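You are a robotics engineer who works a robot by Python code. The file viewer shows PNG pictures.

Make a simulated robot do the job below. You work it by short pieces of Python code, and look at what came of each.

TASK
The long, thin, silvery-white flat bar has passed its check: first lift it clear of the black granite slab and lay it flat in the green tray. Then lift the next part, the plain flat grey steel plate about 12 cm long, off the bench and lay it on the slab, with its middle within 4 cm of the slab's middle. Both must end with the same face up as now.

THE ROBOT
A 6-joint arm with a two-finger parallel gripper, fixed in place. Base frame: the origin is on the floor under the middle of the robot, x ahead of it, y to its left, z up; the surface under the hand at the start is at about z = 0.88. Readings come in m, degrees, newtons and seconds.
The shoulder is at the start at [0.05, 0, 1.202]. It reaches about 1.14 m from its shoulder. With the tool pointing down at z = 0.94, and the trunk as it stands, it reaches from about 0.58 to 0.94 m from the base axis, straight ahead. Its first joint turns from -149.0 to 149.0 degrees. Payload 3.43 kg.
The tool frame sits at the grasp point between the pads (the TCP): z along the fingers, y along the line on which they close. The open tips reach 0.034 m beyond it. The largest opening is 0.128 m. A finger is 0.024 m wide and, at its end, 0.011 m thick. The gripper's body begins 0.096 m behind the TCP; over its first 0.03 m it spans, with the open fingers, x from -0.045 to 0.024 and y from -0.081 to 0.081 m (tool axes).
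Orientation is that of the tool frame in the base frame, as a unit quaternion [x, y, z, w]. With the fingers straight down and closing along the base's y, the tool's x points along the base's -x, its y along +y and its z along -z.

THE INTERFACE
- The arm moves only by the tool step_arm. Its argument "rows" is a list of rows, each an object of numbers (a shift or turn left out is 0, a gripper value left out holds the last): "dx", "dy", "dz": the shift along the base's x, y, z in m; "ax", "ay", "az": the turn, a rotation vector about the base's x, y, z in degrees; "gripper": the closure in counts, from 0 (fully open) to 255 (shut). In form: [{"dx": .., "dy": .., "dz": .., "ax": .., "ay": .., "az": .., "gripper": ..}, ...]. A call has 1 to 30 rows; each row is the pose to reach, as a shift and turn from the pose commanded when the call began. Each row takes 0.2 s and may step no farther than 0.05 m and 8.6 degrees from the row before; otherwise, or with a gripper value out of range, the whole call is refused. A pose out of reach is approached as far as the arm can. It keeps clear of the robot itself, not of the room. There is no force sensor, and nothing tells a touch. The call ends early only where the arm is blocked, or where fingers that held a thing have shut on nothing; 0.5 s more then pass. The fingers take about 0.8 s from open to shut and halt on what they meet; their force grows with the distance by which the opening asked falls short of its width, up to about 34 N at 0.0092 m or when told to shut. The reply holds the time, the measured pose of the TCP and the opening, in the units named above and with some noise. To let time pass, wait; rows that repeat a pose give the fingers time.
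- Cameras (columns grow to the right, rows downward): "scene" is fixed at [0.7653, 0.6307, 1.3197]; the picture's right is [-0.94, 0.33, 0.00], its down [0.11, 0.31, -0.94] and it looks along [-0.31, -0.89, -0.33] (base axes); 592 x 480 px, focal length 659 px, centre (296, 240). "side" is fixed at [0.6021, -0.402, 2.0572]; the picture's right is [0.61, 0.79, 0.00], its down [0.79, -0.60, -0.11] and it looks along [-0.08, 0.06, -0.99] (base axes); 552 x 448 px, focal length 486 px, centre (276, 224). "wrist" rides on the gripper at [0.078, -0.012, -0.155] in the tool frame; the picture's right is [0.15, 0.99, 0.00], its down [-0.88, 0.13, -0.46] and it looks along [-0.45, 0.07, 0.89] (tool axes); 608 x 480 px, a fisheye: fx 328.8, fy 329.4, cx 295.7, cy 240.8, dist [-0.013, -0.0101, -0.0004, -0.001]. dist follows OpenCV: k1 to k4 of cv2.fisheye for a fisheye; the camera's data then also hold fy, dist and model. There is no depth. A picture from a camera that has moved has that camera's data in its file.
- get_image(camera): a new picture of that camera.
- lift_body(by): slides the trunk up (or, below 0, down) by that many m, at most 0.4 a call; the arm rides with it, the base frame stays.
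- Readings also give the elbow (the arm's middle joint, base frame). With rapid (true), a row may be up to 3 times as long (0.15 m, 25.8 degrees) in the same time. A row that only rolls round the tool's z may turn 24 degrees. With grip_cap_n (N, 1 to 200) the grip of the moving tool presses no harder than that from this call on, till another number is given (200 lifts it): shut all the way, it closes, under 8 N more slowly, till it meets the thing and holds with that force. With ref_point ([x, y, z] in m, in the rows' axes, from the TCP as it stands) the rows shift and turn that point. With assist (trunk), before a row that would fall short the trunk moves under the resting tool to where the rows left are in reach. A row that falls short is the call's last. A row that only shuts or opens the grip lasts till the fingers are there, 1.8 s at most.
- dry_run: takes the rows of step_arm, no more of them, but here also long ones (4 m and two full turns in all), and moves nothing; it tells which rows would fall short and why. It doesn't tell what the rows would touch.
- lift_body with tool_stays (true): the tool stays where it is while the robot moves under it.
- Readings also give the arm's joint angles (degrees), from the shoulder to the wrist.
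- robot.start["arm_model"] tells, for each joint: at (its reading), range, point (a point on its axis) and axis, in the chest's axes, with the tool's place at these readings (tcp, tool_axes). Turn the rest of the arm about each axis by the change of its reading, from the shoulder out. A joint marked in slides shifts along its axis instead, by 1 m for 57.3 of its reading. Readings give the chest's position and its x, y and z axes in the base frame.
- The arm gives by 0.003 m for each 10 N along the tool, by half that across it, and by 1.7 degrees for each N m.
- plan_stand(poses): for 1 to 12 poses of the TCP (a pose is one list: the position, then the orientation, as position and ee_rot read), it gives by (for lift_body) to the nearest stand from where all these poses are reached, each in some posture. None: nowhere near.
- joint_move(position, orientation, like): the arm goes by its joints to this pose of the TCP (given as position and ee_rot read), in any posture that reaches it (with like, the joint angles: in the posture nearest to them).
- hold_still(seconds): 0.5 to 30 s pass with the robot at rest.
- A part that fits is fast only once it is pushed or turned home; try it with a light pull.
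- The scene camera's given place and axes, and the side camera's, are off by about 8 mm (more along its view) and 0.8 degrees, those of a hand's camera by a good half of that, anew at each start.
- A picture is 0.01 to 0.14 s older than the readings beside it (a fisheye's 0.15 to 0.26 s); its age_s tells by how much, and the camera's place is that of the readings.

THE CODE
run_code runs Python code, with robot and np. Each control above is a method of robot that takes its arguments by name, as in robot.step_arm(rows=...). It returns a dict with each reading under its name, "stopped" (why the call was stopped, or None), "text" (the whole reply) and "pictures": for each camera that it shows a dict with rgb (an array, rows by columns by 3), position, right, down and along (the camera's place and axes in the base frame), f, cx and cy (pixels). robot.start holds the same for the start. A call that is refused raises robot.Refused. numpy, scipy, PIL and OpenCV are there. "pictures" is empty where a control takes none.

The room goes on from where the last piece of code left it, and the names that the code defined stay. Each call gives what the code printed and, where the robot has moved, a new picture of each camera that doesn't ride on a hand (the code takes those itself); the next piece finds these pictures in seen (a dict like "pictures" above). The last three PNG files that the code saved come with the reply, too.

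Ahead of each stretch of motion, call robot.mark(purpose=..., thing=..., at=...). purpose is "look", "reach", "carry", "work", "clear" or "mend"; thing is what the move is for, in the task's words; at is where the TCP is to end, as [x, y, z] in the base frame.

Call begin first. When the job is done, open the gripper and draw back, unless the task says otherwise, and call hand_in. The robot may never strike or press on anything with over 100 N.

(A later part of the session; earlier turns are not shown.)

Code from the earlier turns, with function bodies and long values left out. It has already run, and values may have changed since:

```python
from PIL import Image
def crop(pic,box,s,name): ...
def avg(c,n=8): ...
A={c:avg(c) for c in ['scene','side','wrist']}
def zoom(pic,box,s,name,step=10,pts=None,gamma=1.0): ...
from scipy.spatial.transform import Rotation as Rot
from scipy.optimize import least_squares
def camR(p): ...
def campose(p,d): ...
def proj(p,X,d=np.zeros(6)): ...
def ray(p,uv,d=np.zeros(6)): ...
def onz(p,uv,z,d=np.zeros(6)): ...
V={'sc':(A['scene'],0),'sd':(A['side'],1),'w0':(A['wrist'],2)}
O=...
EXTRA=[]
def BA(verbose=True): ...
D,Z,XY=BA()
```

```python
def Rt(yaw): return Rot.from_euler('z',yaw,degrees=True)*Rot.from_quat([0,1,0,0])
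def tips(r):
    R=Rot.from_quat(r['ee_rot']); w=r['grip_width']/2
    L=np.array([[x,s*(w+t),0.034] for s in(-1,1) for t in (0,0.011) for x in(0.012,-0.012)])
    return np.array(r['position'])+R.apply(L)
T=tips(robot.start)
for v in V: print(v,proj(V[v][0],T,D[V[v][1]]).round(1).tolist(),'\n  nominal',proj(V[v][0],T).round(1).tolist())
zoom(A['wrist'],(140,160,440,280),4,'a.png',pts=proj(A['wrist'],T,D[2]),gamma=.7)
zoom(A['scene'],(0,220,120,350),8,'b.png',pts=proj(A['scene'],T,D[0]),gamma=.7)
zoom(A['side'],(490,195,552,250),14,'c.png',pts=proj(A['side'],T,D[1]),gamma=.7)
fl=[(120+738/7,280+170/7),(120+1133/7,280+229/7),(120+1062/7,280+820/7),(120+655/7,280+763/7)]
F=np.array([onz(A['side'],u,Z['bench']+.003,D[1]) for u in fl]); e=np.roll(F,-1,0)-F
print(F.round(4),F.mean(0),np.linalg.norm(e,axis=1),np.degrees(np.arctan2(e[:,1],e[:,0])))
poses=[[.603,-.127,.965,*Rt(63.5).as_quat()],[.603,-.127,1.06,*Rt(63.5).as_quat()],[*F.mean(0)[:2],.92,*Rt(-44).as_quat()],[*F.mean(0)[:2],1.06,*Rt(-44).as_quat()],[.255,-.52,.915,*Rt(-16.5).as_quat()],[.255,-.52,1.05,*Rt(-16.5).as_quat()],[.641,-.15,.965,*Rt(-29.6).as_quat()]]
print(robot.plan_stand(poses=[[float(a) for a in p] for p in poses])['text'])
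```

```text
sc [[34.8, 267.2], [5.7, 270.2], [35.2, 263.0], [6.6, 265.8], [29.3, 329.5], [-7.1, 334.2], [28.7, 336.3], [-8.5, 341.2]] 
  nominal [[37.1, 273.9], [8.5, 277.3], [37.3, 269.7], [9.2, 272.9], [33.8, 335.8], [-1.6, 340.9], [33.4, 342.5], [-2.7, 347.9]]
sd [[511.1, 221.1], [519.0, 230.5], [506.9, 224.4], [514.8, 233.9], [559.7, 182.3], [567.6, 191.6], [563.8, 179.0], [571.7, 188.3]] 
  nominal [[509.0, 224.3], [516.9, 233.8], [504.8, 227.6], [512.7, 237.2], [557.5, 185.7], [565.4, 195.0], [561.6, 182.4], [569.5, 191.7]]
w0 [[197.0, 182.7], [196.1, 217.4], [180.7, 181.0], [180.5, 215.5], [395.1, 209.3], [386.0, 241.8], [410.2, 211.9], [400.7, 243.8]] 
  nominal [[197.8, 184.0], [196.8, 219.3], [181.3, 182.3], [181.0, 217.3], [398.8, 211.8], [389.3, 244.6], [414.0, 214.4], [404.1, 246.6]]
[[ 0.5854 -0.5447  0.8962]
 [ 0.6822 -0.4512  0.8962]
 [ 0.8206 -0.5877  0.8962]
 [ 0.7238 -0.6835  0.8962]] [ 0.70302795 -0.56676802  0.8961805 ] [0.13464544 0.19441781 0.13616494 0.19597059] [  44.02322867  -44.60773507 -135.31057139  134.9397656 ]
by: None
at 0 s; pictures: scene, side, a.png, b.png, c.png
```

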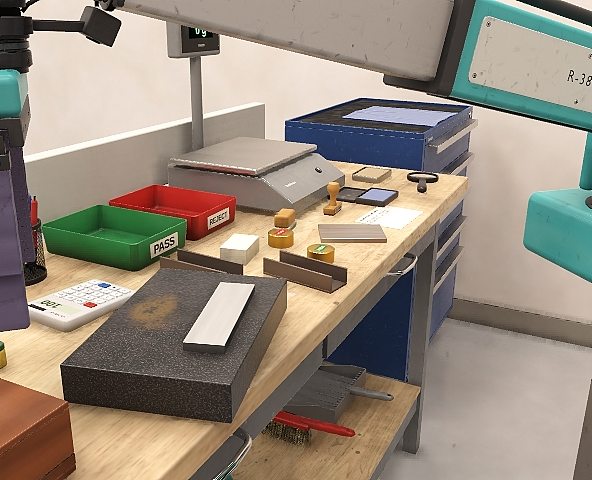

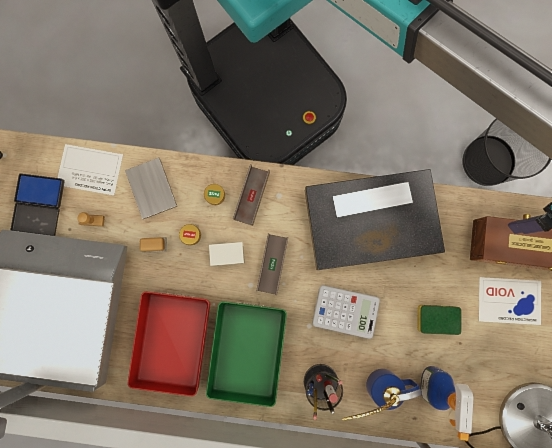

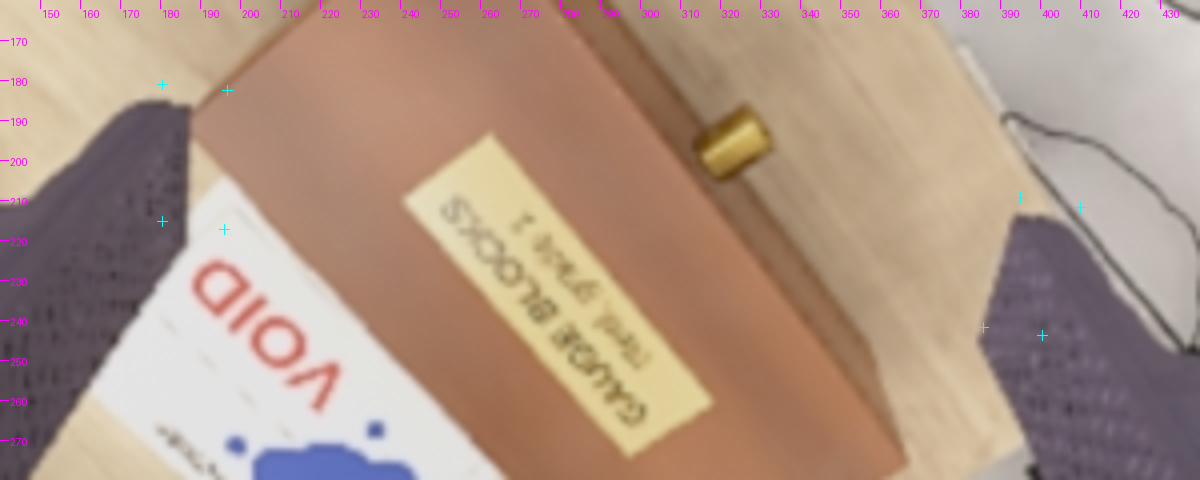

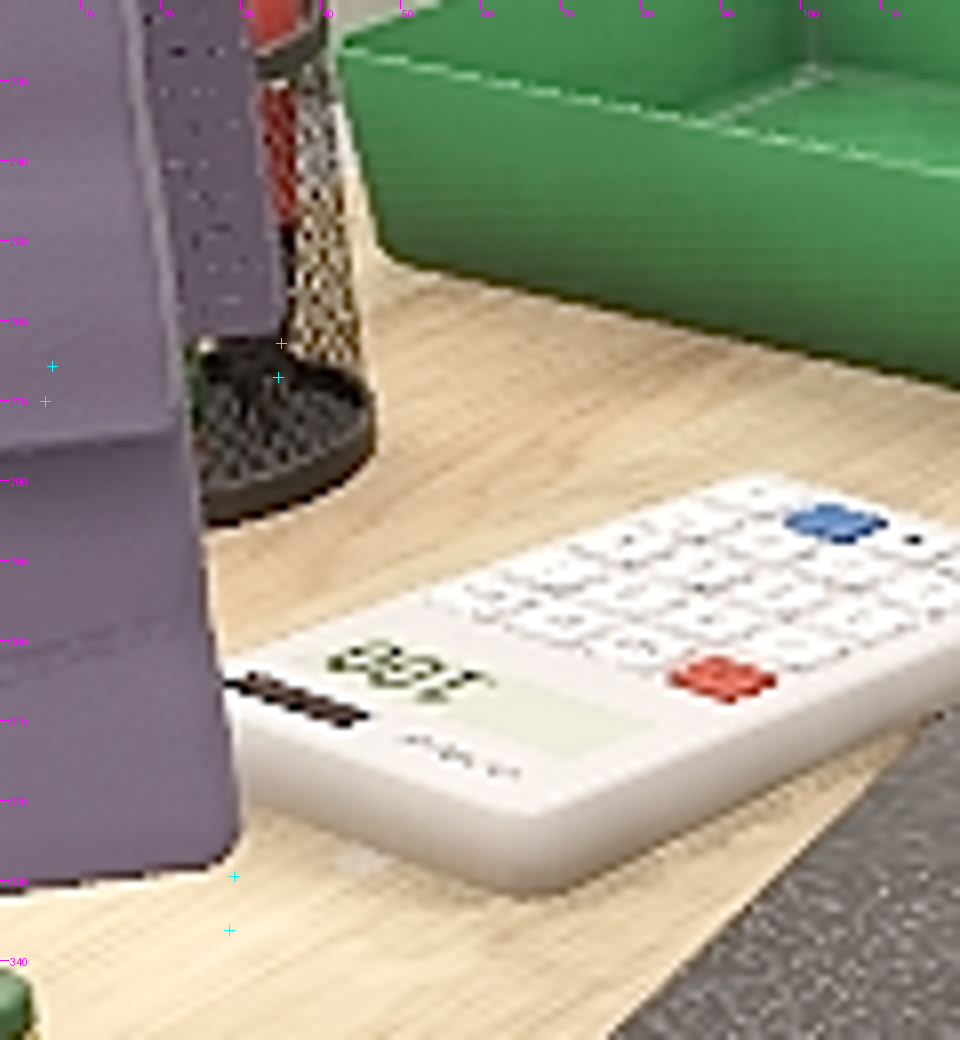

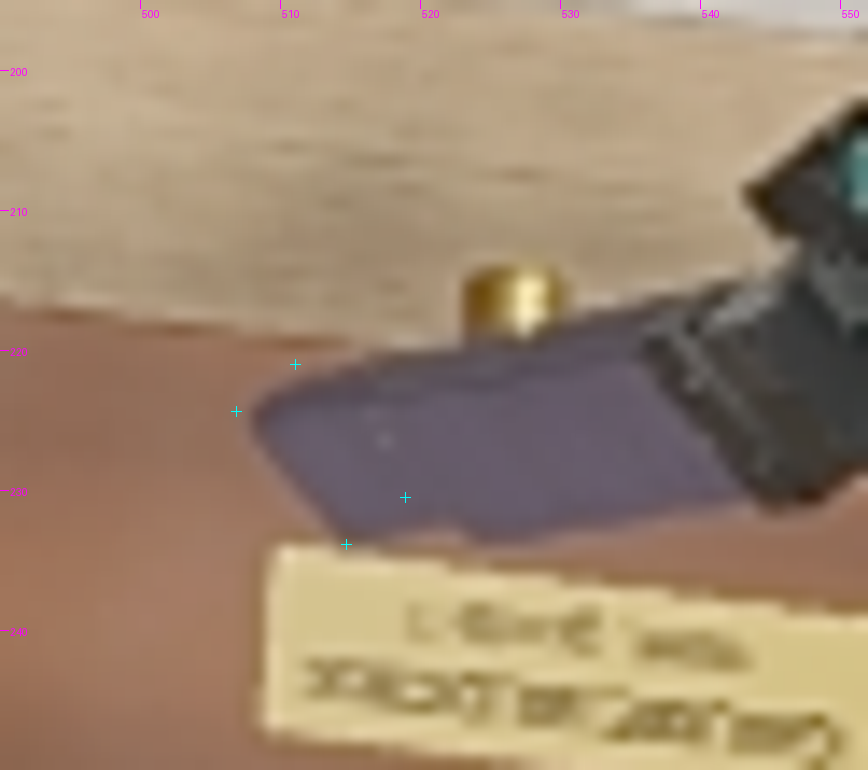

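```python
for p in poses:
    print(np.round(p,3), robot.plan_stand(poses=[[float(a) for a in p]])['text'])
p0=np.array(robot.start['position'])
def row(p,yaw,p0=p0,y0=0,g=None):
    d=np.array(p)-p0; r=dict(dx=float(d[0]),dy=float(d[1]),dz=float(d[2]),az=float(yaw-y0))
    if g is not None: r['gripper']=g
    return r
way=[([.603,-.127,1.06],63.5),([.603,-.127,.965],63.5),([.603,-.127,1.06],63.5),([.703,-.567,1.06],-45),([.703,-.567,.92],-45),([.703,-.567,1.04],-45),([.255,-.52,1.04],-16.5),([.255,-.52,.915],-16.5),([.255,-.52,1.04],-16.5),([.5,-.38,1.04],-20),([.641,-.15,1.04],-29.6),([.641,-.15,.965],-29.6)]
print(robot.dry_run(rows=[row(*w) for w in way])['text'])
```

```text
[ 0.603 -0.127  0.965 -0.526  0.85   0.     0.   ] by: 0.0
[ 0.603 -0.127  1.06  -0.526  0.85   0.     0.   ] by: 0.0
[ 0.703 -0.567  0.92   0.375  0.927  0.     0.   ] by: None
[ 0.703 -0.567  1.06   0.375  0.927  0.     0.   ] by: None
[ 0.255 -0.52   0.915  0.143  0.99   0.     0.   ] by: 0.0
[ 0.255 -0.52   1.05   0.143  0.99   0.     0.   ] by: 0.0
[ 0.641 -0.15   0.965  0.255  0.967  0.     0.   ] by: 0.0
every row is in reach
at 0 s; pictures: scene, side
```

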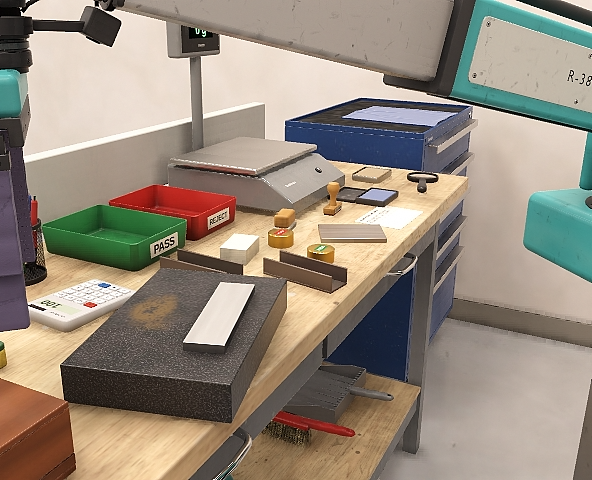

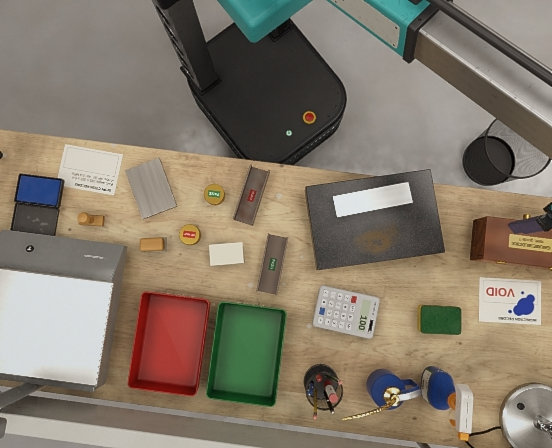

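```python
from scipy.interpolate import CubicSpline, BSpline
cmd=dict(p=np.array(robot.start['position']),yaw=0.0,g=0)
def cnt(w): return float(np.clip(round(255*(1-w/0.128)),0,255))
def ss(t): t=np.clip(t,0,1); return t*t*(3-2*t)
def path(ctrl,yaw,n,g=None,yr=(0,1),gr=(0,1)):
    C=np.array([cmd['p']]+[np.array(c,float) for c in ctrl]); k=min(2,len(C)-1)
    kn=np.r_[[0]*k,np.linspace(0,1,len(C)-k+1),[1]*k]
    u=np.linspace(0,1,600); Q=BSpline(kn,C,k)(u)
    s=np.r_[0,np.cumsum(np.linalg.norm(np.diff(Q,axis=0),axis=1))]; s/=max(s[-1],1e-9)
    out=[]
    for i in range(1,n+1):
        f=ss(i/n); p=np.array([np.interp(f,s,Q[:,j]) for j in range(3)])
        y=cmd['yaw']+(yaw-cmd['yaw'])*ss((i/n-yr[0])/(yr[1]-yr[0]))
        gg=None if g is None else float(round(cmd['g']+(g-cmd['g'])*np.clip((i/n-gr[0])/(gr[1]-gr[0]),0,1)))
        out.append((p,y,gg))
    return out
def rows_of(pl): return [row(p,y,cmd['p'],cmd['yaw'],g) for p,y,g in pl]
def stats(pl):
    Pp=np.array([cmd['p']]+[a[0] for a in pl]); Y=np.array([cmd['yaw']]+[a[1] for a in pl])
    print('max step',np.linalg.norm(np.diff(Pp,axis=0),axis=1).max().round(4),np.abs(np.diff(Y)).max().round(2))
def go(pl,**kw):
    stats(pl); r=robot.step_arm(rows=rows_of(pl),**kw)
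    cmd['p']=np.array(pl[-1][0]); cmd['yaw']=pl[-1][1]
    for a in pl:
        if a[2] is not None: cmd['g']=a[2]
    print(r['text']); print('stopped',r['stopped'],'cmd',cmd); return r
tg=[.603,-.127,1.03]
robot.mark(purpose='reach',thing='silvery-white flat bar',at=tg)
r1=go(path([[.62,-.11,1.11],tg],63.5,14,g=cnt(.085),gr=(.1,.7)))
A1={c:avg(c) for c in ['scene','side','wrist']}
def model(g,zn): return np.array([np.r_[XY[g+str(i)],Z[zn]] for i in (1,2,3,4)])
M=np.r_[model('S','slab'),model('B','bar'),tips(r1)]
zoom(A1['wrist'],(0,0,608,480),2.2,'a.png',step=20,pts=proj(A1['wrist'],M,D[2]))
zoom(A1['scene'],(130,200,310,370),6,'b.png',pts=proj(A1['scene'],M,D[0]))
```

```text
max step 0.0356 6.76
time: 3.2
position: [0.6028, -0.1278, 1.0314]
ee_rot: [-0.527, 0.85, 0.001, 0.0]
grip_width: 0.0845
joint angles: [13.0, 97.5, 0.0, 3.0, 0.0, -97.7, -76.7]
elbow: [0.5069, -0.1061, 1.2643]
joints allow a turn about the tool's z of: [240.0, -90.0]
trunk travel left (down, up): [-0.677, 0.033]
chest position: [0.0004, 0.0009, 1.2013]
chest axes: [[1.0, 0.0002, 0.0001], [-0.0002, 1.0, 0.0], [-0.0001, 0.0, 1.0]]
stopped None cmd {'p': array([ 0.603, -0.127,  1.03 ]), 'yaw': np.float64(63.5), 'g': 86.0}
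at 3 s; pictures: scene, side, a.png, b.png
```

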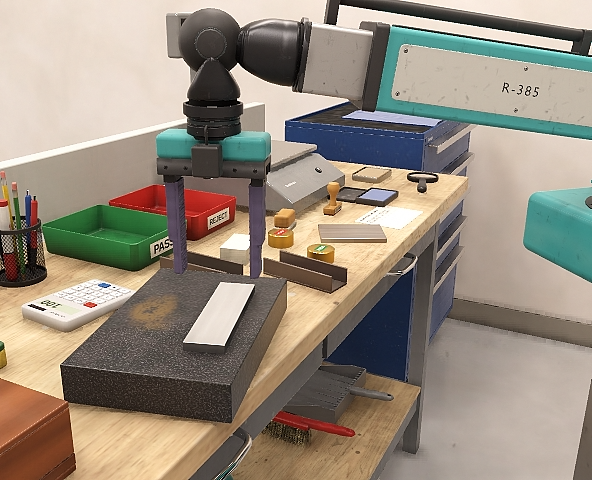

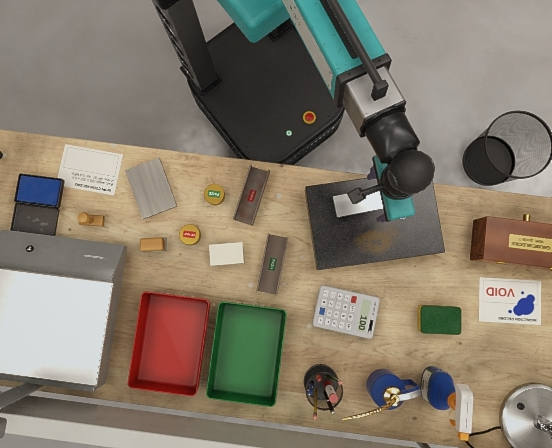

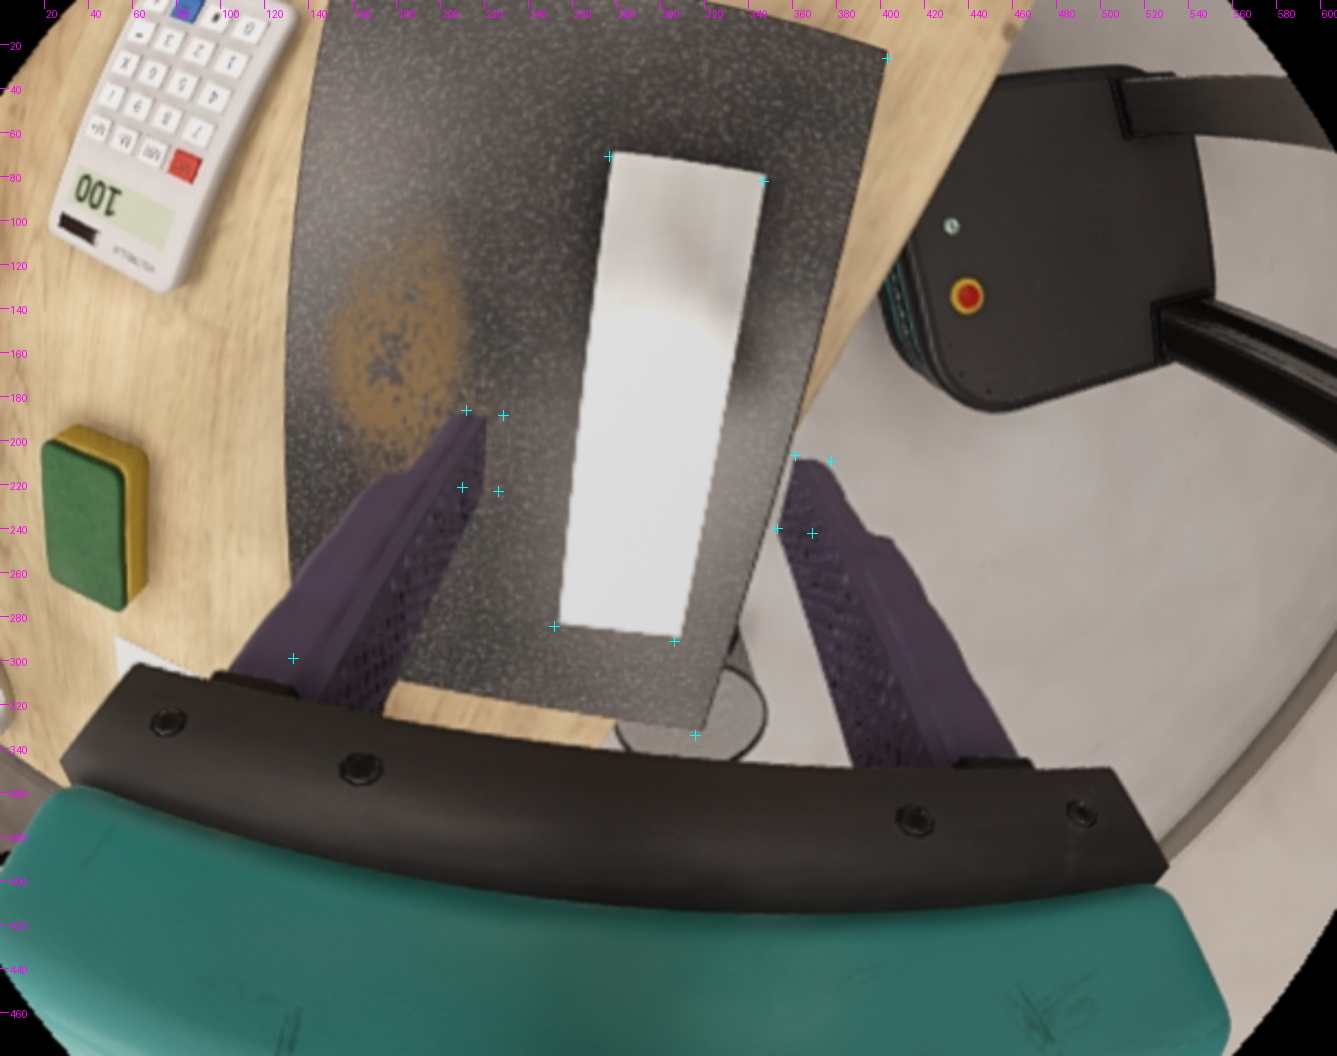

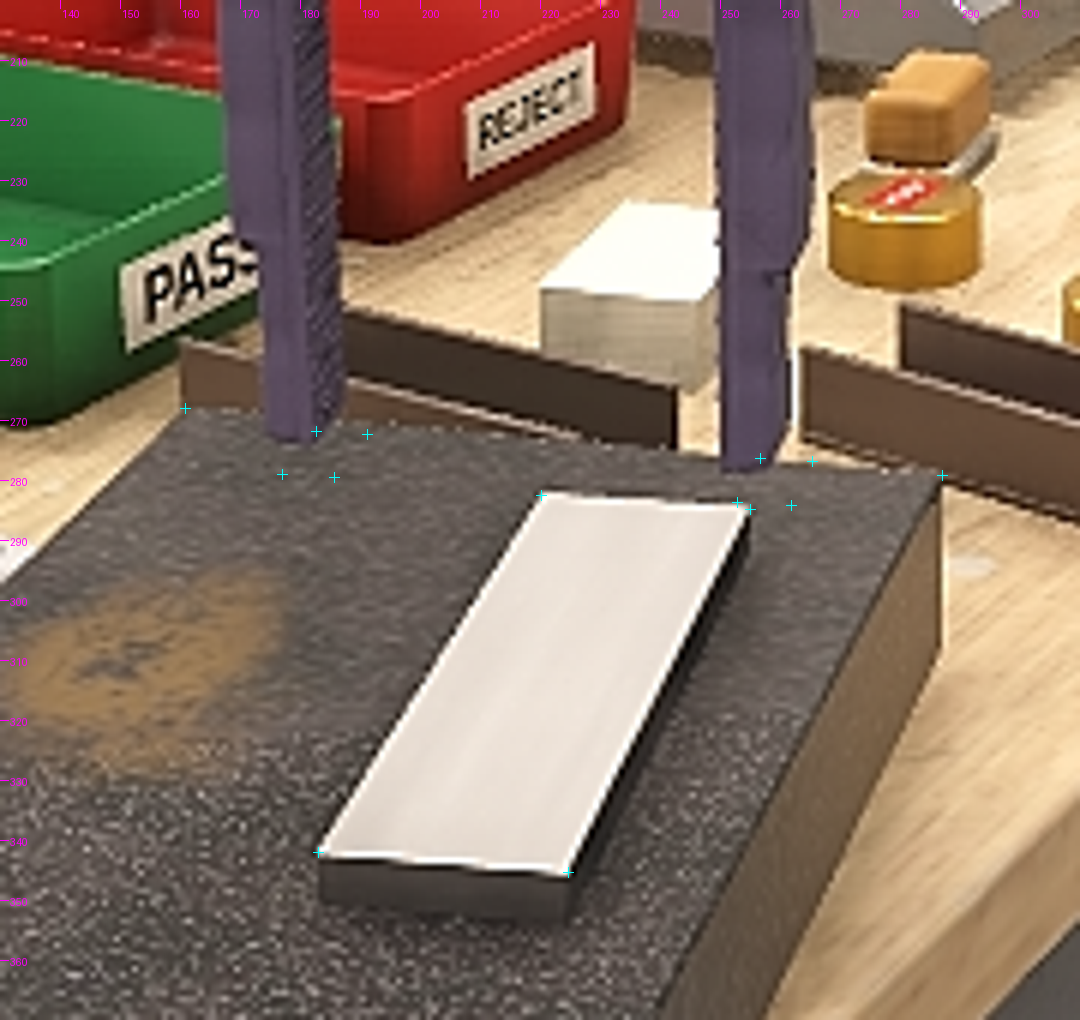

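```python
zoom(A1['wrist'],(180,170,400,340),6,'a.png',gamma=.7)
zoom(A1['wrist'],(250,0,480,150),6,'b.png')
zoom(A1['scene'],(160,240,280,295),11,'c.png',gamma=.7)
def blob(pic,uv,rad,fn):
    x0,y0=int(uv[0]-rad),int(uv[1]-rad); a=pic['rgb'][max(y0,0):y0+2*rad,max(x0,0):x0+2*rad].astype(float); w=fn(a); w=np.clip((w-w.max()*.4)/(w.max()*.3),0,1)
    yy,xx=np.mgrid[:w.shape[0],:w.shape[1]]; return np.round([max(x0,0)+.5+(xx*w).sum()/w.sum(),max(y0,0)+.5+(yy*w).sum()/w.sum()],2)
red=lambda a:a[...,0]-a[...,1]
print(blob(A1['wrist'],(84,75),11,red),blob(A['wrist'],(32,100),10,red),blob(A['side'],(354,299),6,red),blob(A['scene'],(90,305),9,red))
print(blob(A1['wrist'],(440,135),11,red),blob(A['side'],(309,117),8,red))
for i in range(4):
    p=robot.get_image(camera='wrist')['pictures']['wrist']; print(p['position'],p['along'],p['right'])
```

```text
[83.98 75.51] [ 31.71 100.12] [353.95 299.59] [ 90.42 304.86]
[440.72 134.93] [309.5  117.08]
[ 0.5786 -0.2045  1.1867] [ 0.1375  0.4345 -0.8901] [-0.952   0.3061  0.0024]
[ 0.5786 -0.2045  1.1867] [ 0.1375  0.4345 -0.8901] [-0.952   0.3061  0.0024]
[ 0.5786 -0.2045  1.1867] [ 0.1375  0.4345 -0.8901] [-0.952   0.3061  0.0024]
[ 0.5786 -0.2045  1.1867] [ 0.1375  0.4345 -0.8901] [-0.952   0.3061  0.0024]
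at 3 s; pictures: a.png, b.png, c.png
```

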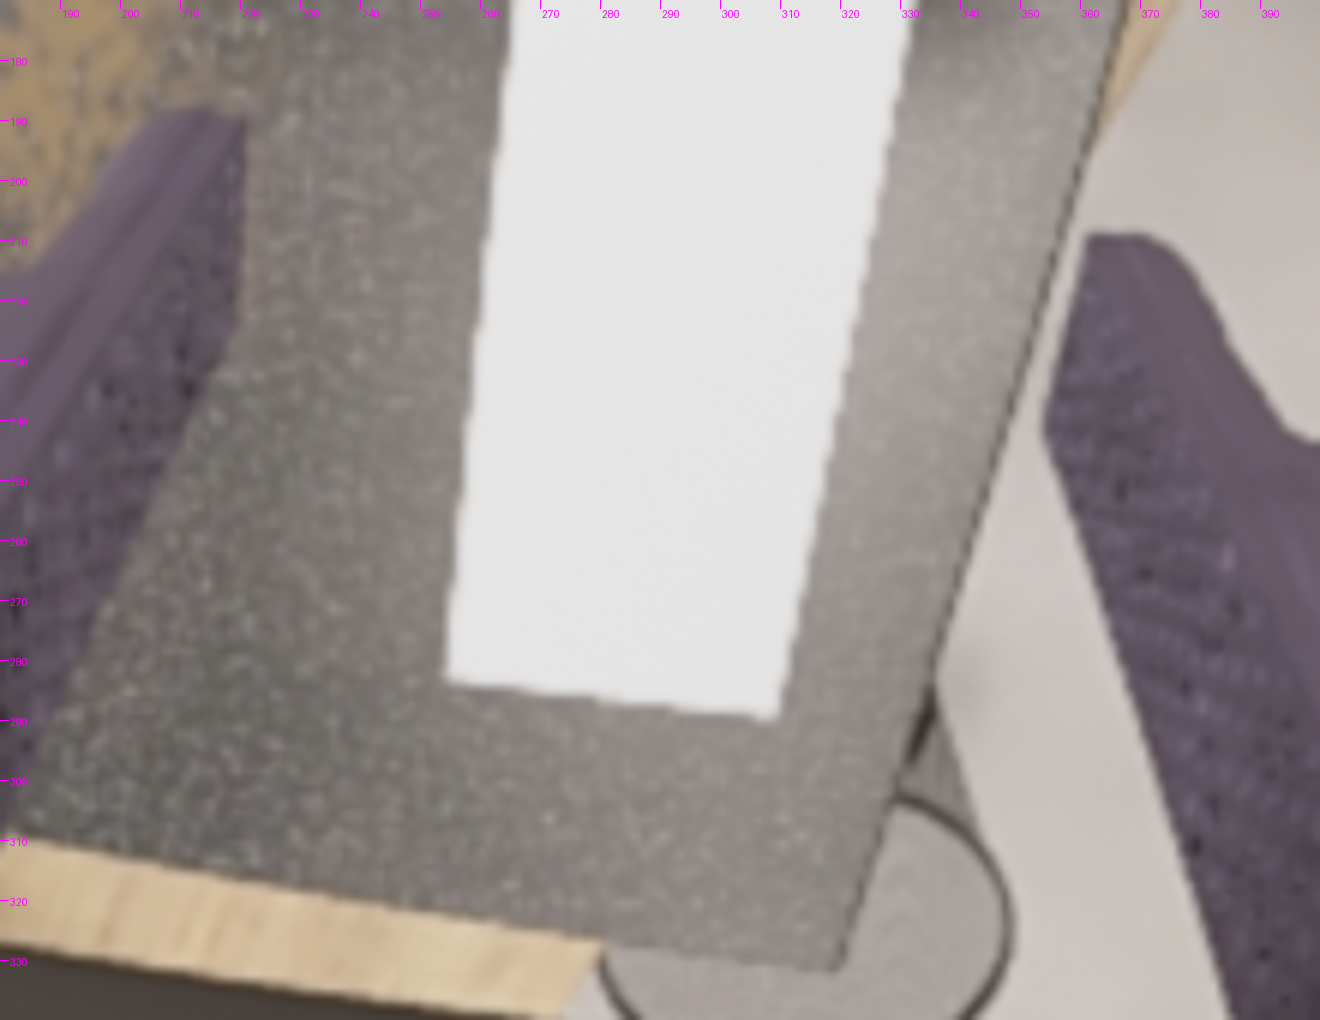

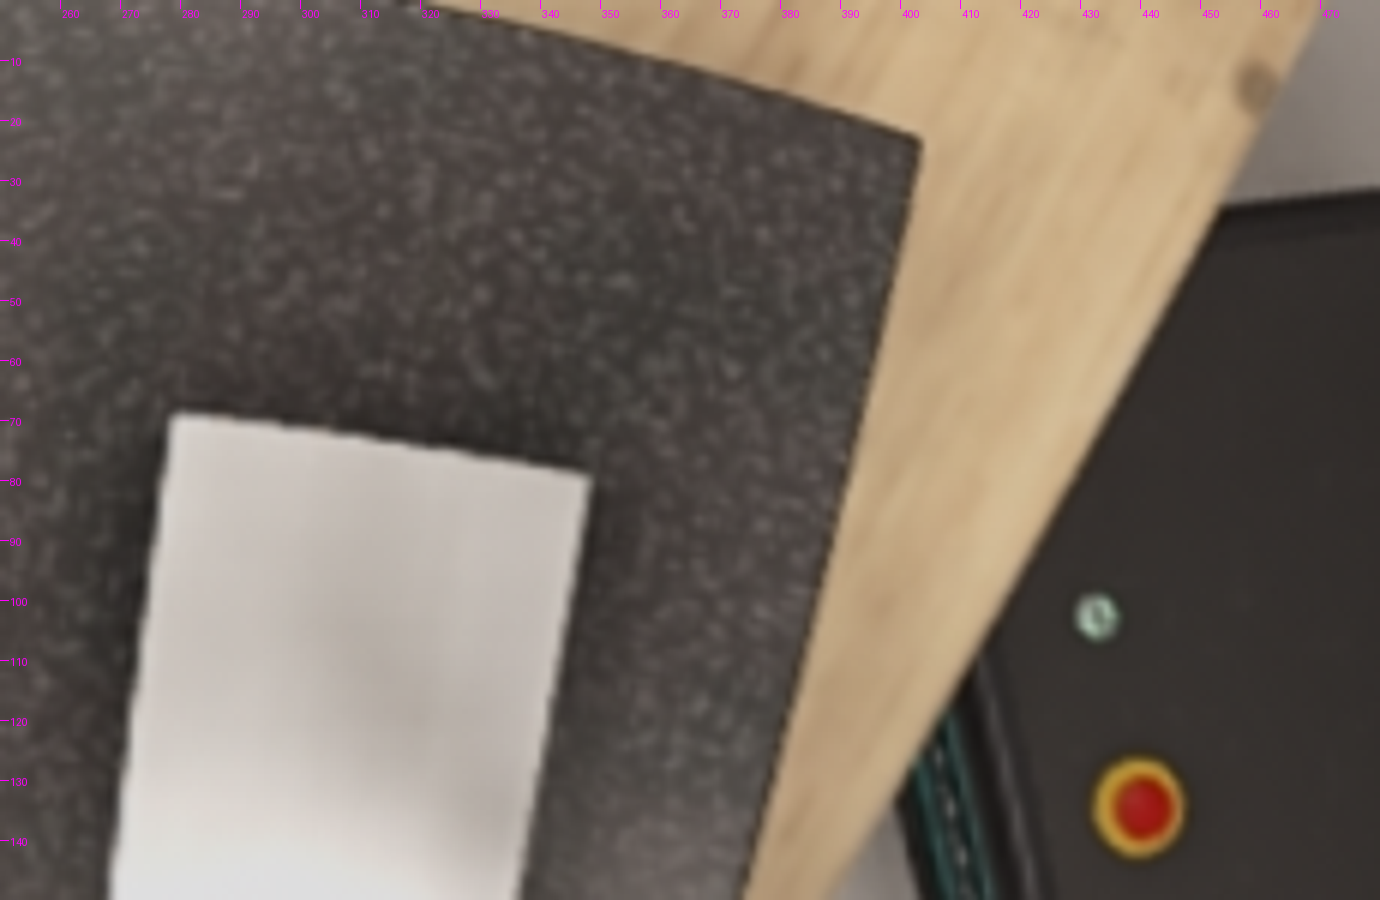

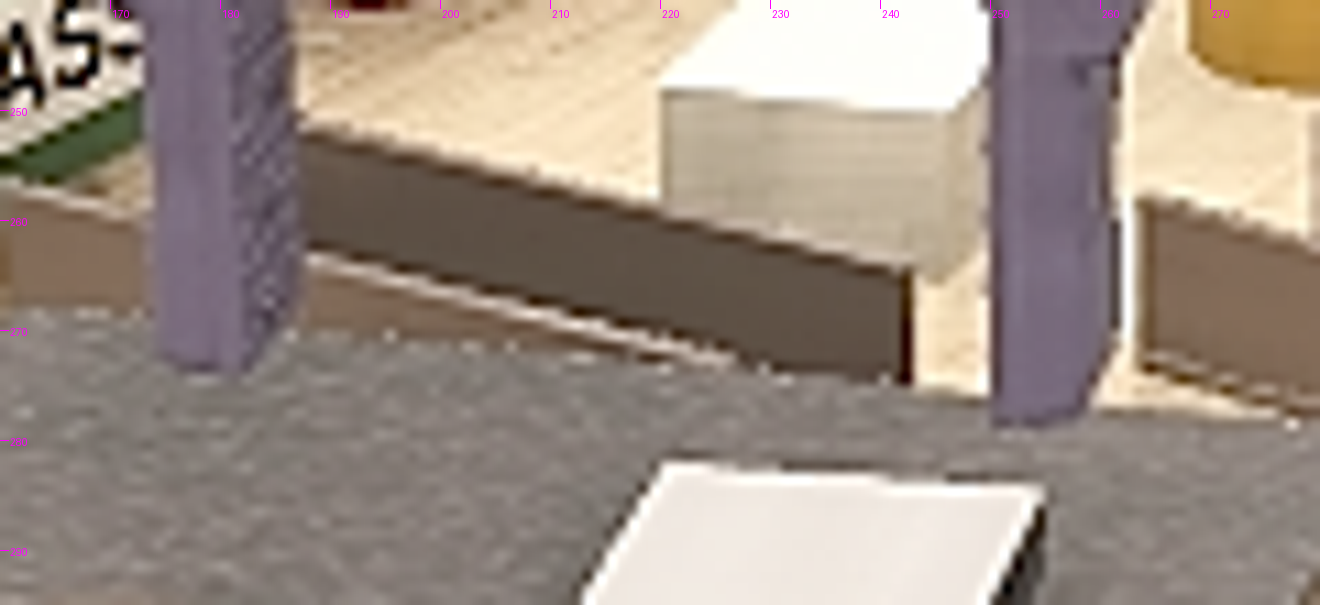

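```python
V['w1']=(A1['wrist'],2)
O[('B1','bar')]['w1']=(278.4,68.6);O[('B2','bar')]['w1']=(348.5,79.2);O[('B3','bar')]['w1']=(309.6,289.6);O[('B4','bar')]['w1']=(254.2,283.3)
O[('S2','slab')]['w1']=(403.8,23);O[('S3','slab')]['w1']=(320,332)
O[('kr','kr')]=dict(w1=(83.98,75.51),w0=(31.71,100.12),sd=(353.95,299.59),sc=(90.42,304.86))
O[('kn2','bench')]=dict(w1=(459.3,14.8),sd=(281.8,165.5),sc=(336.5,303))
O[('es','es')]=dict(w1=(440.72,134.93),sd=(309.5,117.08))
TO=[(robot.start,'w0',{0:(187.7,186.3),1:(186.7,221),4:(393.5,213.3),5:(384.5,246)},.7),
(r1,'w1',{0:(221.2,189.7),1:(219.7,224.5),4:(361.3,208.7),5:(353.6,241.8)},.7),
(r1,'sc',{1:(182.2,274),5:(250.1,278.6),0:(187.6,266.5)},.6),
(robot.start,'sc',{0:(35.5,261.7),6:(30.5,328.3)},1.5),
(robot.start,'sd',{2:(507.5,224.3),3:(514.7,233.7)},.8)]
def ftips(D,Z,XY):
    r=[]
    for rr,v,ob,s in TO:
        T=tips(rr)
        for i,uv in ob.items(): r+=list((proj(V[v][0],T[i],D[V[v][1]])-uv)/s)
    return r
EXTRA=[ftips]
D,Z,XY=BA()
print(np.round(ftips(D,Z,XY),1))
```

```text
('S3', 'slab') w1 [-1.1  0.3]
('S3', 'bench') sc [0. 1.]
('S2', 'bench') sc [-0.6  2. ]
('B4', 'bar') w0 [-1.1 -0.9]
('B4', 'slab') sc [0.2 1.2]
('kn2', 'bench') w1 [1.6 0.3]
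('kn2', 'bench') sc [-0.9 -1.3]
cost 81.12573200707237
[[ 2.12  6.62  0.68 -0.2  -0.04 -0.91]
 [-0.09 -0.15 -7.25 -0.17 -0.43  0.35]
 [ 5.46 -0.12  3.54  0.07 -0.32  0.6 ]]
{'bar': (np.float64(0.9438), np.float64(0.0006)), 'bench': (np.float64(0.8814), np.float64(0.001)), 'box': (np.float64(0.9571), np.float64(0.0008)), 'ch': (np.float64(0.9087), np.float64(0.0009)), 'es': (np.float64(0.2703), np.float64(0.0236)), 'kb': (np.float64(0.893), np.float64(0.0013)), 'kr': (np.float64(0.8966), np.float64(0.0011)), 'plate': (np.float64(0.8896), np.float64(0.0011)), 'slab': (np.float64(0.9317), np.float64(0.0006)), 'wb': (np.float64(0.9087), np.float64(0.001))}
S [[0.6496, -0.3293], [0.4776, -0.2285], [0.6251, 0.0292], [0.798, -0.0685]] c [ 0.6376 -0.1493] sd [0.0009 0.0015] len [0.1994 0.297  0.1986 0.3001] ang [ 149.6   60.2  -29.5 -119.7]
B [[0.5809, -0.2174], [0.536, -0.195], [0.6165, -0.035], [0.6612, -0.0567]] c [ 0.5987 -0.126 ] sd [0.0005 0.0006] len [0.0501 0.1791 0.0497 0.1796] ang [ 153.5   63.3  -25.9 -116.6]
P [[0.2922, -0.5859], [0.1685, -0.5487], [0.1936, -0.4629], [0.3179, -0.5]] c [ 0.243  -0.5244] sd [0.0015 0.002 ] len [0.1292 0.0893 0.1297 0.0897] ang [ 163.3   73.7  -16.6 -106.6]
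[ 1.9 -1.7  3.1 -0.4  0.5 -3.8  0.4 -2.4  0.9  2.   0.5  3.4 -3.   0.1
 -3.4  2.   1.  -0.5 -1.7 -1.2  1.   0.3 -0.6 -1.  -0.8 -1.   0.1  0.7
  1.   0.7]
at 3 s; pictures: none, as the robot has not moved
```

```python
def tips2(r,e):
    R=Rot.from_quat(r['ee_rot']); w=r['grip_width']/2+e[0]
    L=np.array([[x*(0.012+e[1]),s*(w+t),0.034+e[2]] for s in(-1,1) for t in (0,0.011) for x in(1,-1)])
    return np.array(r['position'])+R.apply(L)
def BA(verbose=True):
    global DV,EE
    xs=sorted({k[0] for k in O}); zs=sorted({k[1] for k in O}); ws=[v for v in V if v[0]=='w']
    n0=18+3+6*len(ws)
    x0=[0]*n0+[Z.get(z,0.9) for z in zs]
    for n in xs:
        k=[k for k in O if k[0]==n][0]; v='sd' if 'sd' in O[k] else list(O[k])[0]
        x0+=list(XY[n] if n in XY else onz(V[v][0],O[k][v],0.9)[:2])
    def un(x):
        D=x[:18].reshape(3,6); e=x[18:21]; W=x[21:n0].reshape(-1,6)
        DV={v:D[V[v][1]]+(W[ws.index(v)] if v in ws else 0) for v in V}
        return D,dict(zip(zs,x[n0:n0+len(zs)])),dict(zip(xs,x[n0+len(zs):].reshape(-1,2))),e,W,DV
    sig=np.array([[.005,.005,.009]+[np.radians(.6)]*3]*2+[[.003,.003,.005]+[np.radians(.45)]*3])
    def res(x,pr=False):
        D,Z,XY,e_,W,DV=un(x); r=list((D/sig).ravel())+list(e_/[.002,.001,.0005])+list((W/([.0004]*3+[np.radians(.1)]*3)).ravel())
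        for k,ob in O.items():
            X=np.r_[XY[k[0]],Z[k[1]]]
            for v,uv in ob.items():
                e=proj(V[v][0],X,DV[v])-uv
                if pr and np.abs(e).max()>0.9: print(k,v,e.round(1))
                r+=list(e/(0.7 if v[0]=='w' else 0.5))
        for rr,v,ob,s in TO:
            T=tips2(rr,e_)
            for i,uv in ob.items():
                e=proj(V[v][0],T[i],D[V[v][1]])-uv; r+=list(e/s)
                if pr and np.abs(e).max()>0.9: print('tip',i,v,e.round(1))
        return np.array(r)
    s=least_squares(res,np.array(x0,float),loss='soft_l1',f_scale=2,x_scale=0.01)
    res(s.x,verbose)
    sd=un(np.sqrt(np.diag(np.linalg.inv(s.jac.T@s.jac))))
    D_,Z_,XY_,EE,W,DV=un(s.x)
    print('cost',s.cost,'finger',EE.round(4)); print(np.c_[D_[:,:3]*1000,np.degrees(D_[:,3:])].round(2)); print(np.c_[W[:,:3]*1000,np.degrees(W[:,3:])].round(2))
    print({k:(float(round(Z_[k],4)),float(round(sd[1][k],4))) for k in Z_})
    for g in 'SBPF':
        if g+'1' not in XY_: continue
        q=np.array([XY_[g+str(i)] for i in (1,2,3,4)]); e=np.roll(q,-1,0)-q
        print(g,'c',q.mean(0).round(4),'sd',sd[2][g+'1'].round(4),'len',np.linalg.norm(e,axis=1).round(4),'ang',np.degrees(np.arctan2(e[:,1],e[:,0])).round(1))
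    return D_,Z_,XY_
D,Z,XY=BA()
```

```text
('S3', 'bench') sc [-0.  1.]
('S2', 'bench') sc [-0.4  1.7]
('B4', 'slab') sc [0.1 1. ]
('kn2', 'bench') w1 [1.  0.3]
('kn2', 'bench') sc [-0.6 -1.5]
tip 0 w0 [ 0.7 -1. ]
tip 1 w0 [ 1.5 -0.8]
tip 4 w0 [ 1.1 -2. ]
tip 5 w0 [ 1.1 -1.9]
tip 0 w1 [-0.4  1.5]
tip 1 w1 [-0.6  1.8]
tip 5 w1 [-1.   1.1]
tip 0 sc [-0.6 -1.7]
tip 6 sc [-1.  -0.6]
cost 61.4704548858273 finger [ 0.0013 -0.0001 -0.0001]
[[ 2.57  7.28 -0.1  -0.12 -0.08 -0.86]
 [-3.24  1.28 -9.49 -0.13 -0.31  0.32]
 [ 4.64 -0.31  0.75 -0.05 -0.11  0.56]]
[[-0.07  0.05 -0.02 -0.01 -0.01 -0.09]
 [-0.25 -0.01 -0.04 -0.   -0.13  0.19]]
{'bar': (0.9444, 0.0008), 'bench': (0.8822, 0.0012), 'box': (0.9574, 0.001), 'ch': (0.9093, 0.0011), 'es': (0.282, 0.0245), 'kb': (0.8938, 0.0015), 'kr': (0.8972, 0.0013), 'plate': (0.8904, 0.0013), 'slab': (0.9323, 0.0009), 'wb': (0.9096, 0.0012)}
S c [ 0.6378 -0.1498] sd [0.001  0.0017] len [0.1999 0.2987 0.199  0.3006] ang [ 149.7   60.2  -29.7 -119.6]
B c [ 0.5989 -0.1266] sd [0.0006 0.0009] len [0.0504 0.1804 0.0499 0.1805] ang [ 153.4   63.3  -26.5 -116.5]
P c [ 0.2431 -0.5256] sd [0.0017 0.0025] len [0.1293 0.0894 0.1298 0.0897] ang [ 163.3   73.7  -16.6 -106.6]
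at 3 s; pictures: none, as the robot has not moved
```

```python
g=robot.get_image(camera='wrist'); print(g['text']); print(robot.start['pictures'].keys())
R0=Rot.from_quat(robot.start['ee_rot']).as_matrix()
mt=R0.T@(A['wrist']['position']-np.array(robot.start['position'])); mR=R0.T@camR(A['wrist']); print(mt,mR.T)
def toolof(pic,w):
    R=camR(pic)@mR.T; return dict(position=pic['position']-R@mt,ee_rot=Rot.from_matrix(R).as_quat(),grip_width=w)
t1=toolof(A1['wrist'],.0846); print(t1)
TO[1]=(t1,)+TO[1][1:];TO[2]=(t1,)+TO[2][1:]
D,Z,XY=BA()
```

```text
taken
dict_keys(['scene', 'wrist', 'side'])
[ 0.07772444 -0.01214458 -0.1554    ] [[ 0.14375877  0.98961206  0.00118048]
 [-0.88087924  0.12850682 -0.45556312]
 [-0.45098245  0.06445133  0.8902027 ]]
{'position': array([ 0.60135796, -0.12915318,  1.03132088]), 'ee_rot': array([-0.52925411,  0.84846149,  0.0014285 , -0.00106752]), 'grip_width': 0.0846}
('S3', 'bench') sc [-0.  1.]
('S2', 'bench') sc [-0.4  1.8]
('B4', 'slab') sc [0.1 1. ]
('kn2', 'bench') w1 [1.1 0.3]
('kn2', 'bench') sc [-0.7 -1.5]
tip 0 sc [-1.1 -1.3]
tip 6 sc [-1.9 -0.3]
tip 2 sd [-0.5  1. ]
tip 3 sd [0.1 1. ]
cost 47.096032446566596 finger [ 0.0015 -0.0001 -0.    ]
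[[  4.52   6.76  -2.02  -0.12  -0.13  -0.89]
 [ -3.72   1.68 -13.12  -0.11  -0.38   0.25]
 [  5.46  -1.07  -0.02  -0.03  -0.15   0.41]]
[[-0.09  0.1   0.   -0.03 -0.01 -0.06]
 [-0.15 -0.   -0.1   0.   -0.09  0.25]]
{'bar': (0.9442, 0.0008), 'bench': (0.8818, 0.0012), 'box': (0.9571, 0.001), 'ch': (0.909, 0.0011), 'es': (0.2724, 0.0251), 'kb': (0.8935, 0.0015), 'kr': (0.8969, 0.0013), 'plate': (0.8901, 0.0013), 'slab': (0.932, 0.0009), 'wb': (0.9093, 0.0012)}
S c [ 0.6368 -0.1505] sd [0.001  0.0017] len [0.2005 0.2995 0.1997 0.3016] ang [ 149.8   60.3  -29.7 -119.5]
B c [ 0.5978 -0.1272] sd [0.0006 0.0009] len [0.0505 0.1808 0.05   0.181 ] ang [ 153.5   63.4  -26.4 -116.5]
P c [ 0.2411 -0.5281] sd [0.0017 0.0025] len [0.1298 0.0898 0.1303 0.09  ] ang [ 163.4   73.7  -16.5 -106.5]
at 3 s; pictures: none, as the robot has not moved
```

```python
tg=[.5987,-.1266,.968]
robot.mark(purpose='reach',thing='silvery-white flat bar',at=tg)
pl=path([[.5987,-.1266,1.0],tg],63.4,6)
pl.append((pl[-1][0],pl[-1][1],255.))
r2=go(pl)
A2={c:avg(c,5) for c in ['scene','wrist']}
M=np.r_[model('S','slab'),model('B','bar'),tips2(r2,EE)]
print(toolof(A2['wrist'],0))
zoom(A2['wrist'],(100,0,500,400),3,'a.png',step=20,pts=proj(A2['wrist'],M,D[2]))
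zoom(A2['scene'],(160,260,280,370),9,'b.png',gamma=.7)
```

```text
max step 0.015 0.02
time: 5.8
position: [0.6, -0.128, 0.9798]
ee_rot: [-0.528, 0.849, -0.013, 0.009]
grip_width: 0.0259
joint angles: [13.0, 92.5, 0.0, 2.3, -0.4, -90.8, -76.8]
elbow: [0.4971, -0.1018, 1.2215]
joints allow a turn about the tool's z of: [250.0, -90.0]
trunk travel left (down, up): [-0.677, 0.033]
chest position: [-0.0001, 0.001, 1.2013]
chest axes: [[1.0, 0.0002, 0.0005], [-0.0002, 1.0, -0.0001], [-0.0005, 0.0001, 1.0]]
stopped in row 7: the arm was blocked; the commanded pose is now the measured one
stopped stopped in row 7: the arm was blocked; the commanded pose is now the measured one cmd {'p': array([ 0.5987, -0.1266,  0.968 ]), 'yaw': np.float64(63.4), 'g': 255.0}
{'position': array([ 0.5994705 , -0.12852328,  0.9797694 ]), 'ee_rot': array([-0.52875405,  0.84866033, -0.01131833,  0.0081665 ]), 'grip_width': 0}
at 6 s; pictures: scene, side, a.png, b.png
```

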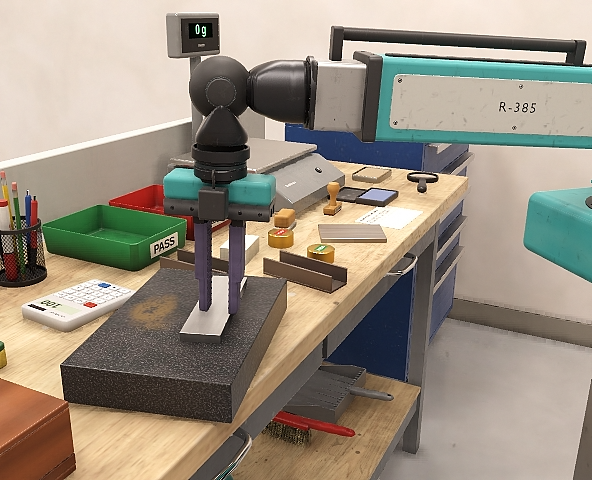

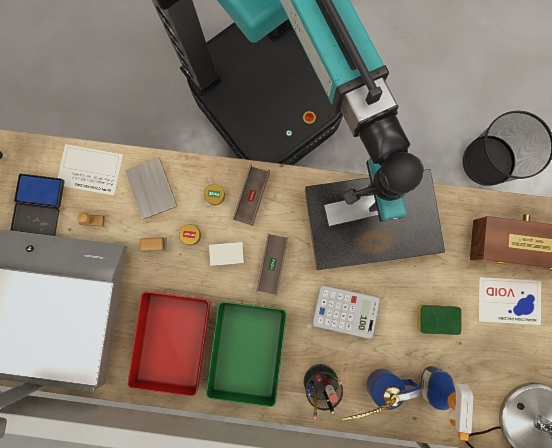

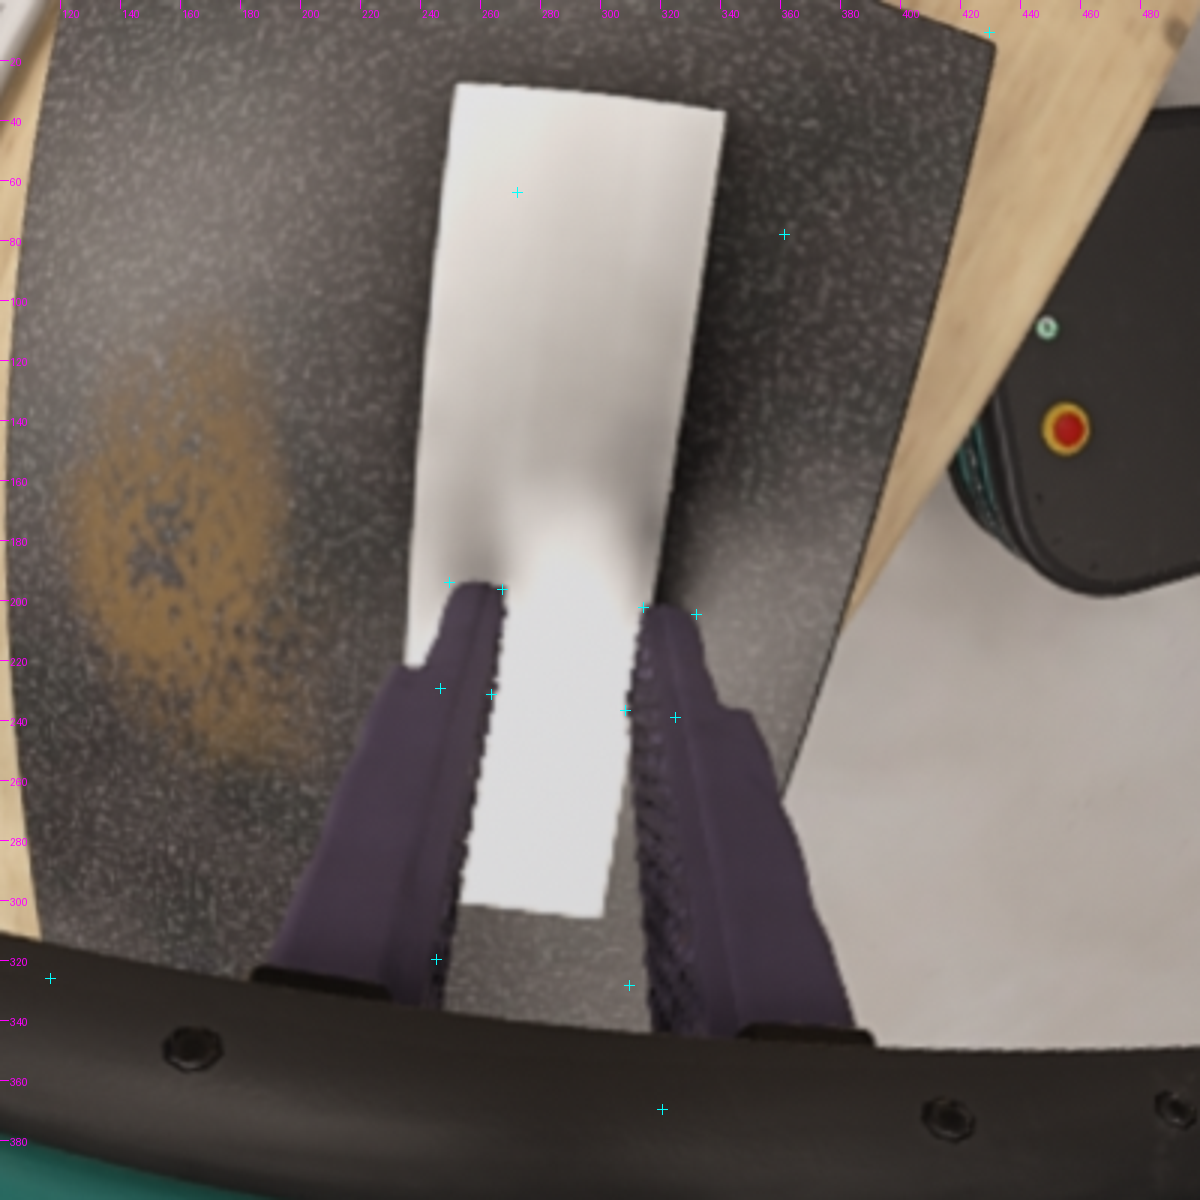

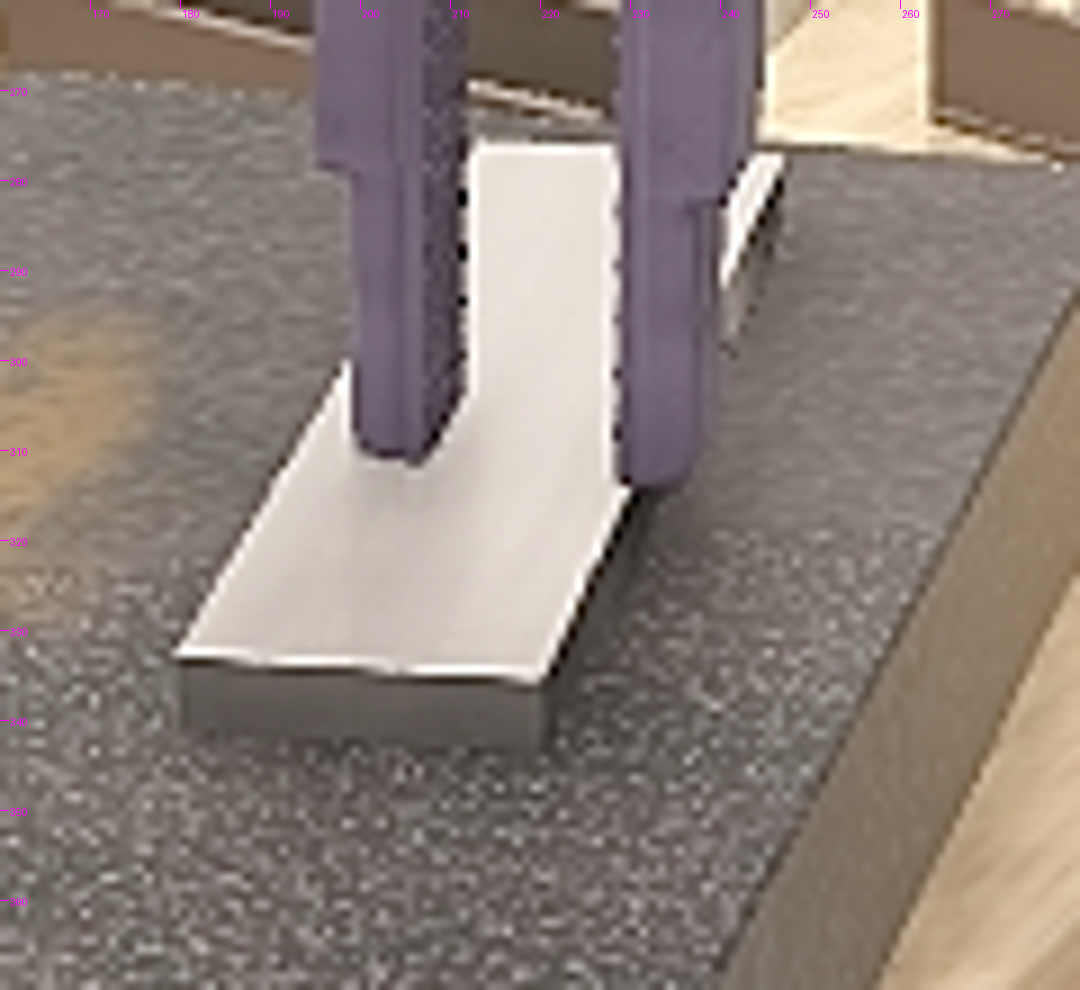

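```python
A3={c:avg(c,6) for c in ['scene','side','wrist']}
print(toolof(A3['wrist'],0), A3['wrist']['age_s'])
def pair(a,b,box,s,name):
    i1=Image.fromarray(a['rgb']).crop(box); i2=Image.fromarray(b['rgb']).crop(box)
    df=Image.fromarray(np.clip(128+2*(b['rgb'].astype(int)-a['rgb']),0,255).astype(np.uint8)).crop(box)
    im=Image.new('RGB',(i1.width*2,i1.height)); im.paste(i2,(0,0)); im.paste(df,(i1.width,0)); im.resize((int(im.width*s),int(im.height*s)),Image.BICUBIC).save(name)
pair(A['scene'],A3['scene'],(40,230,310,440),3,'a.png')
pair(A['side'],A3['side'],(290,150,460,290),4.5,'b.png')
zoom(A3['wrist'],(0,0,608,480),2.2,'c.png',step=20,pts=proj(A3['wrist'],np.r_[M,[np.r_[XY['kr'],Z['kr']],np.r_[XY['es'],Z['es']],np.r_[XY['kn2'],Z['bench']]]],D[2]))
for uv in [(100+456/3,83/3),(100+726/3,112/3),(100+602/3,917/3)]: print(onz(A2['wrist'],uv,Z['bar'],D[2]))
for uv in [(160+174/9,260+657/9),(160+543/9,260+682/9),(160+785/9,260+154/9)]: print(onz(A2['scene'],uv,Z['bar'],D[0]))
print(model('B','bar'))
```

```text
{'position': array([ 0.5994705 , -0.12852328,  0.9797694 ]), 'ee_rot': array([-0.52875405,  0.84866033, -0.01131833,  0.0081665 ]), 'grip_width': 0} 0.226
[ 0.5836664  -0.24438287  0.94421402]
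[ 0.53807691 -0.22288354  0.94421402]
[ 0.61554243 -0.05893389  0.94421402]
[ 0.66101787 -0.08176061  0.94421402]
[ 0.61559557 -0.0601482   0.94421402]
[ 0.53814233 -0.22773278  0.94421402]
[[ 0.57998972 -0.21939357  0.94421402]
 [ 0.53479921 -0.19683265  0.94421402]
 [ 0.61581205 -0.03517088  0.94421402]
 [ 0.66063632 -0.05738175  0.94421402]]
at 6 s; pictures: a.png, b.png, c.png
```

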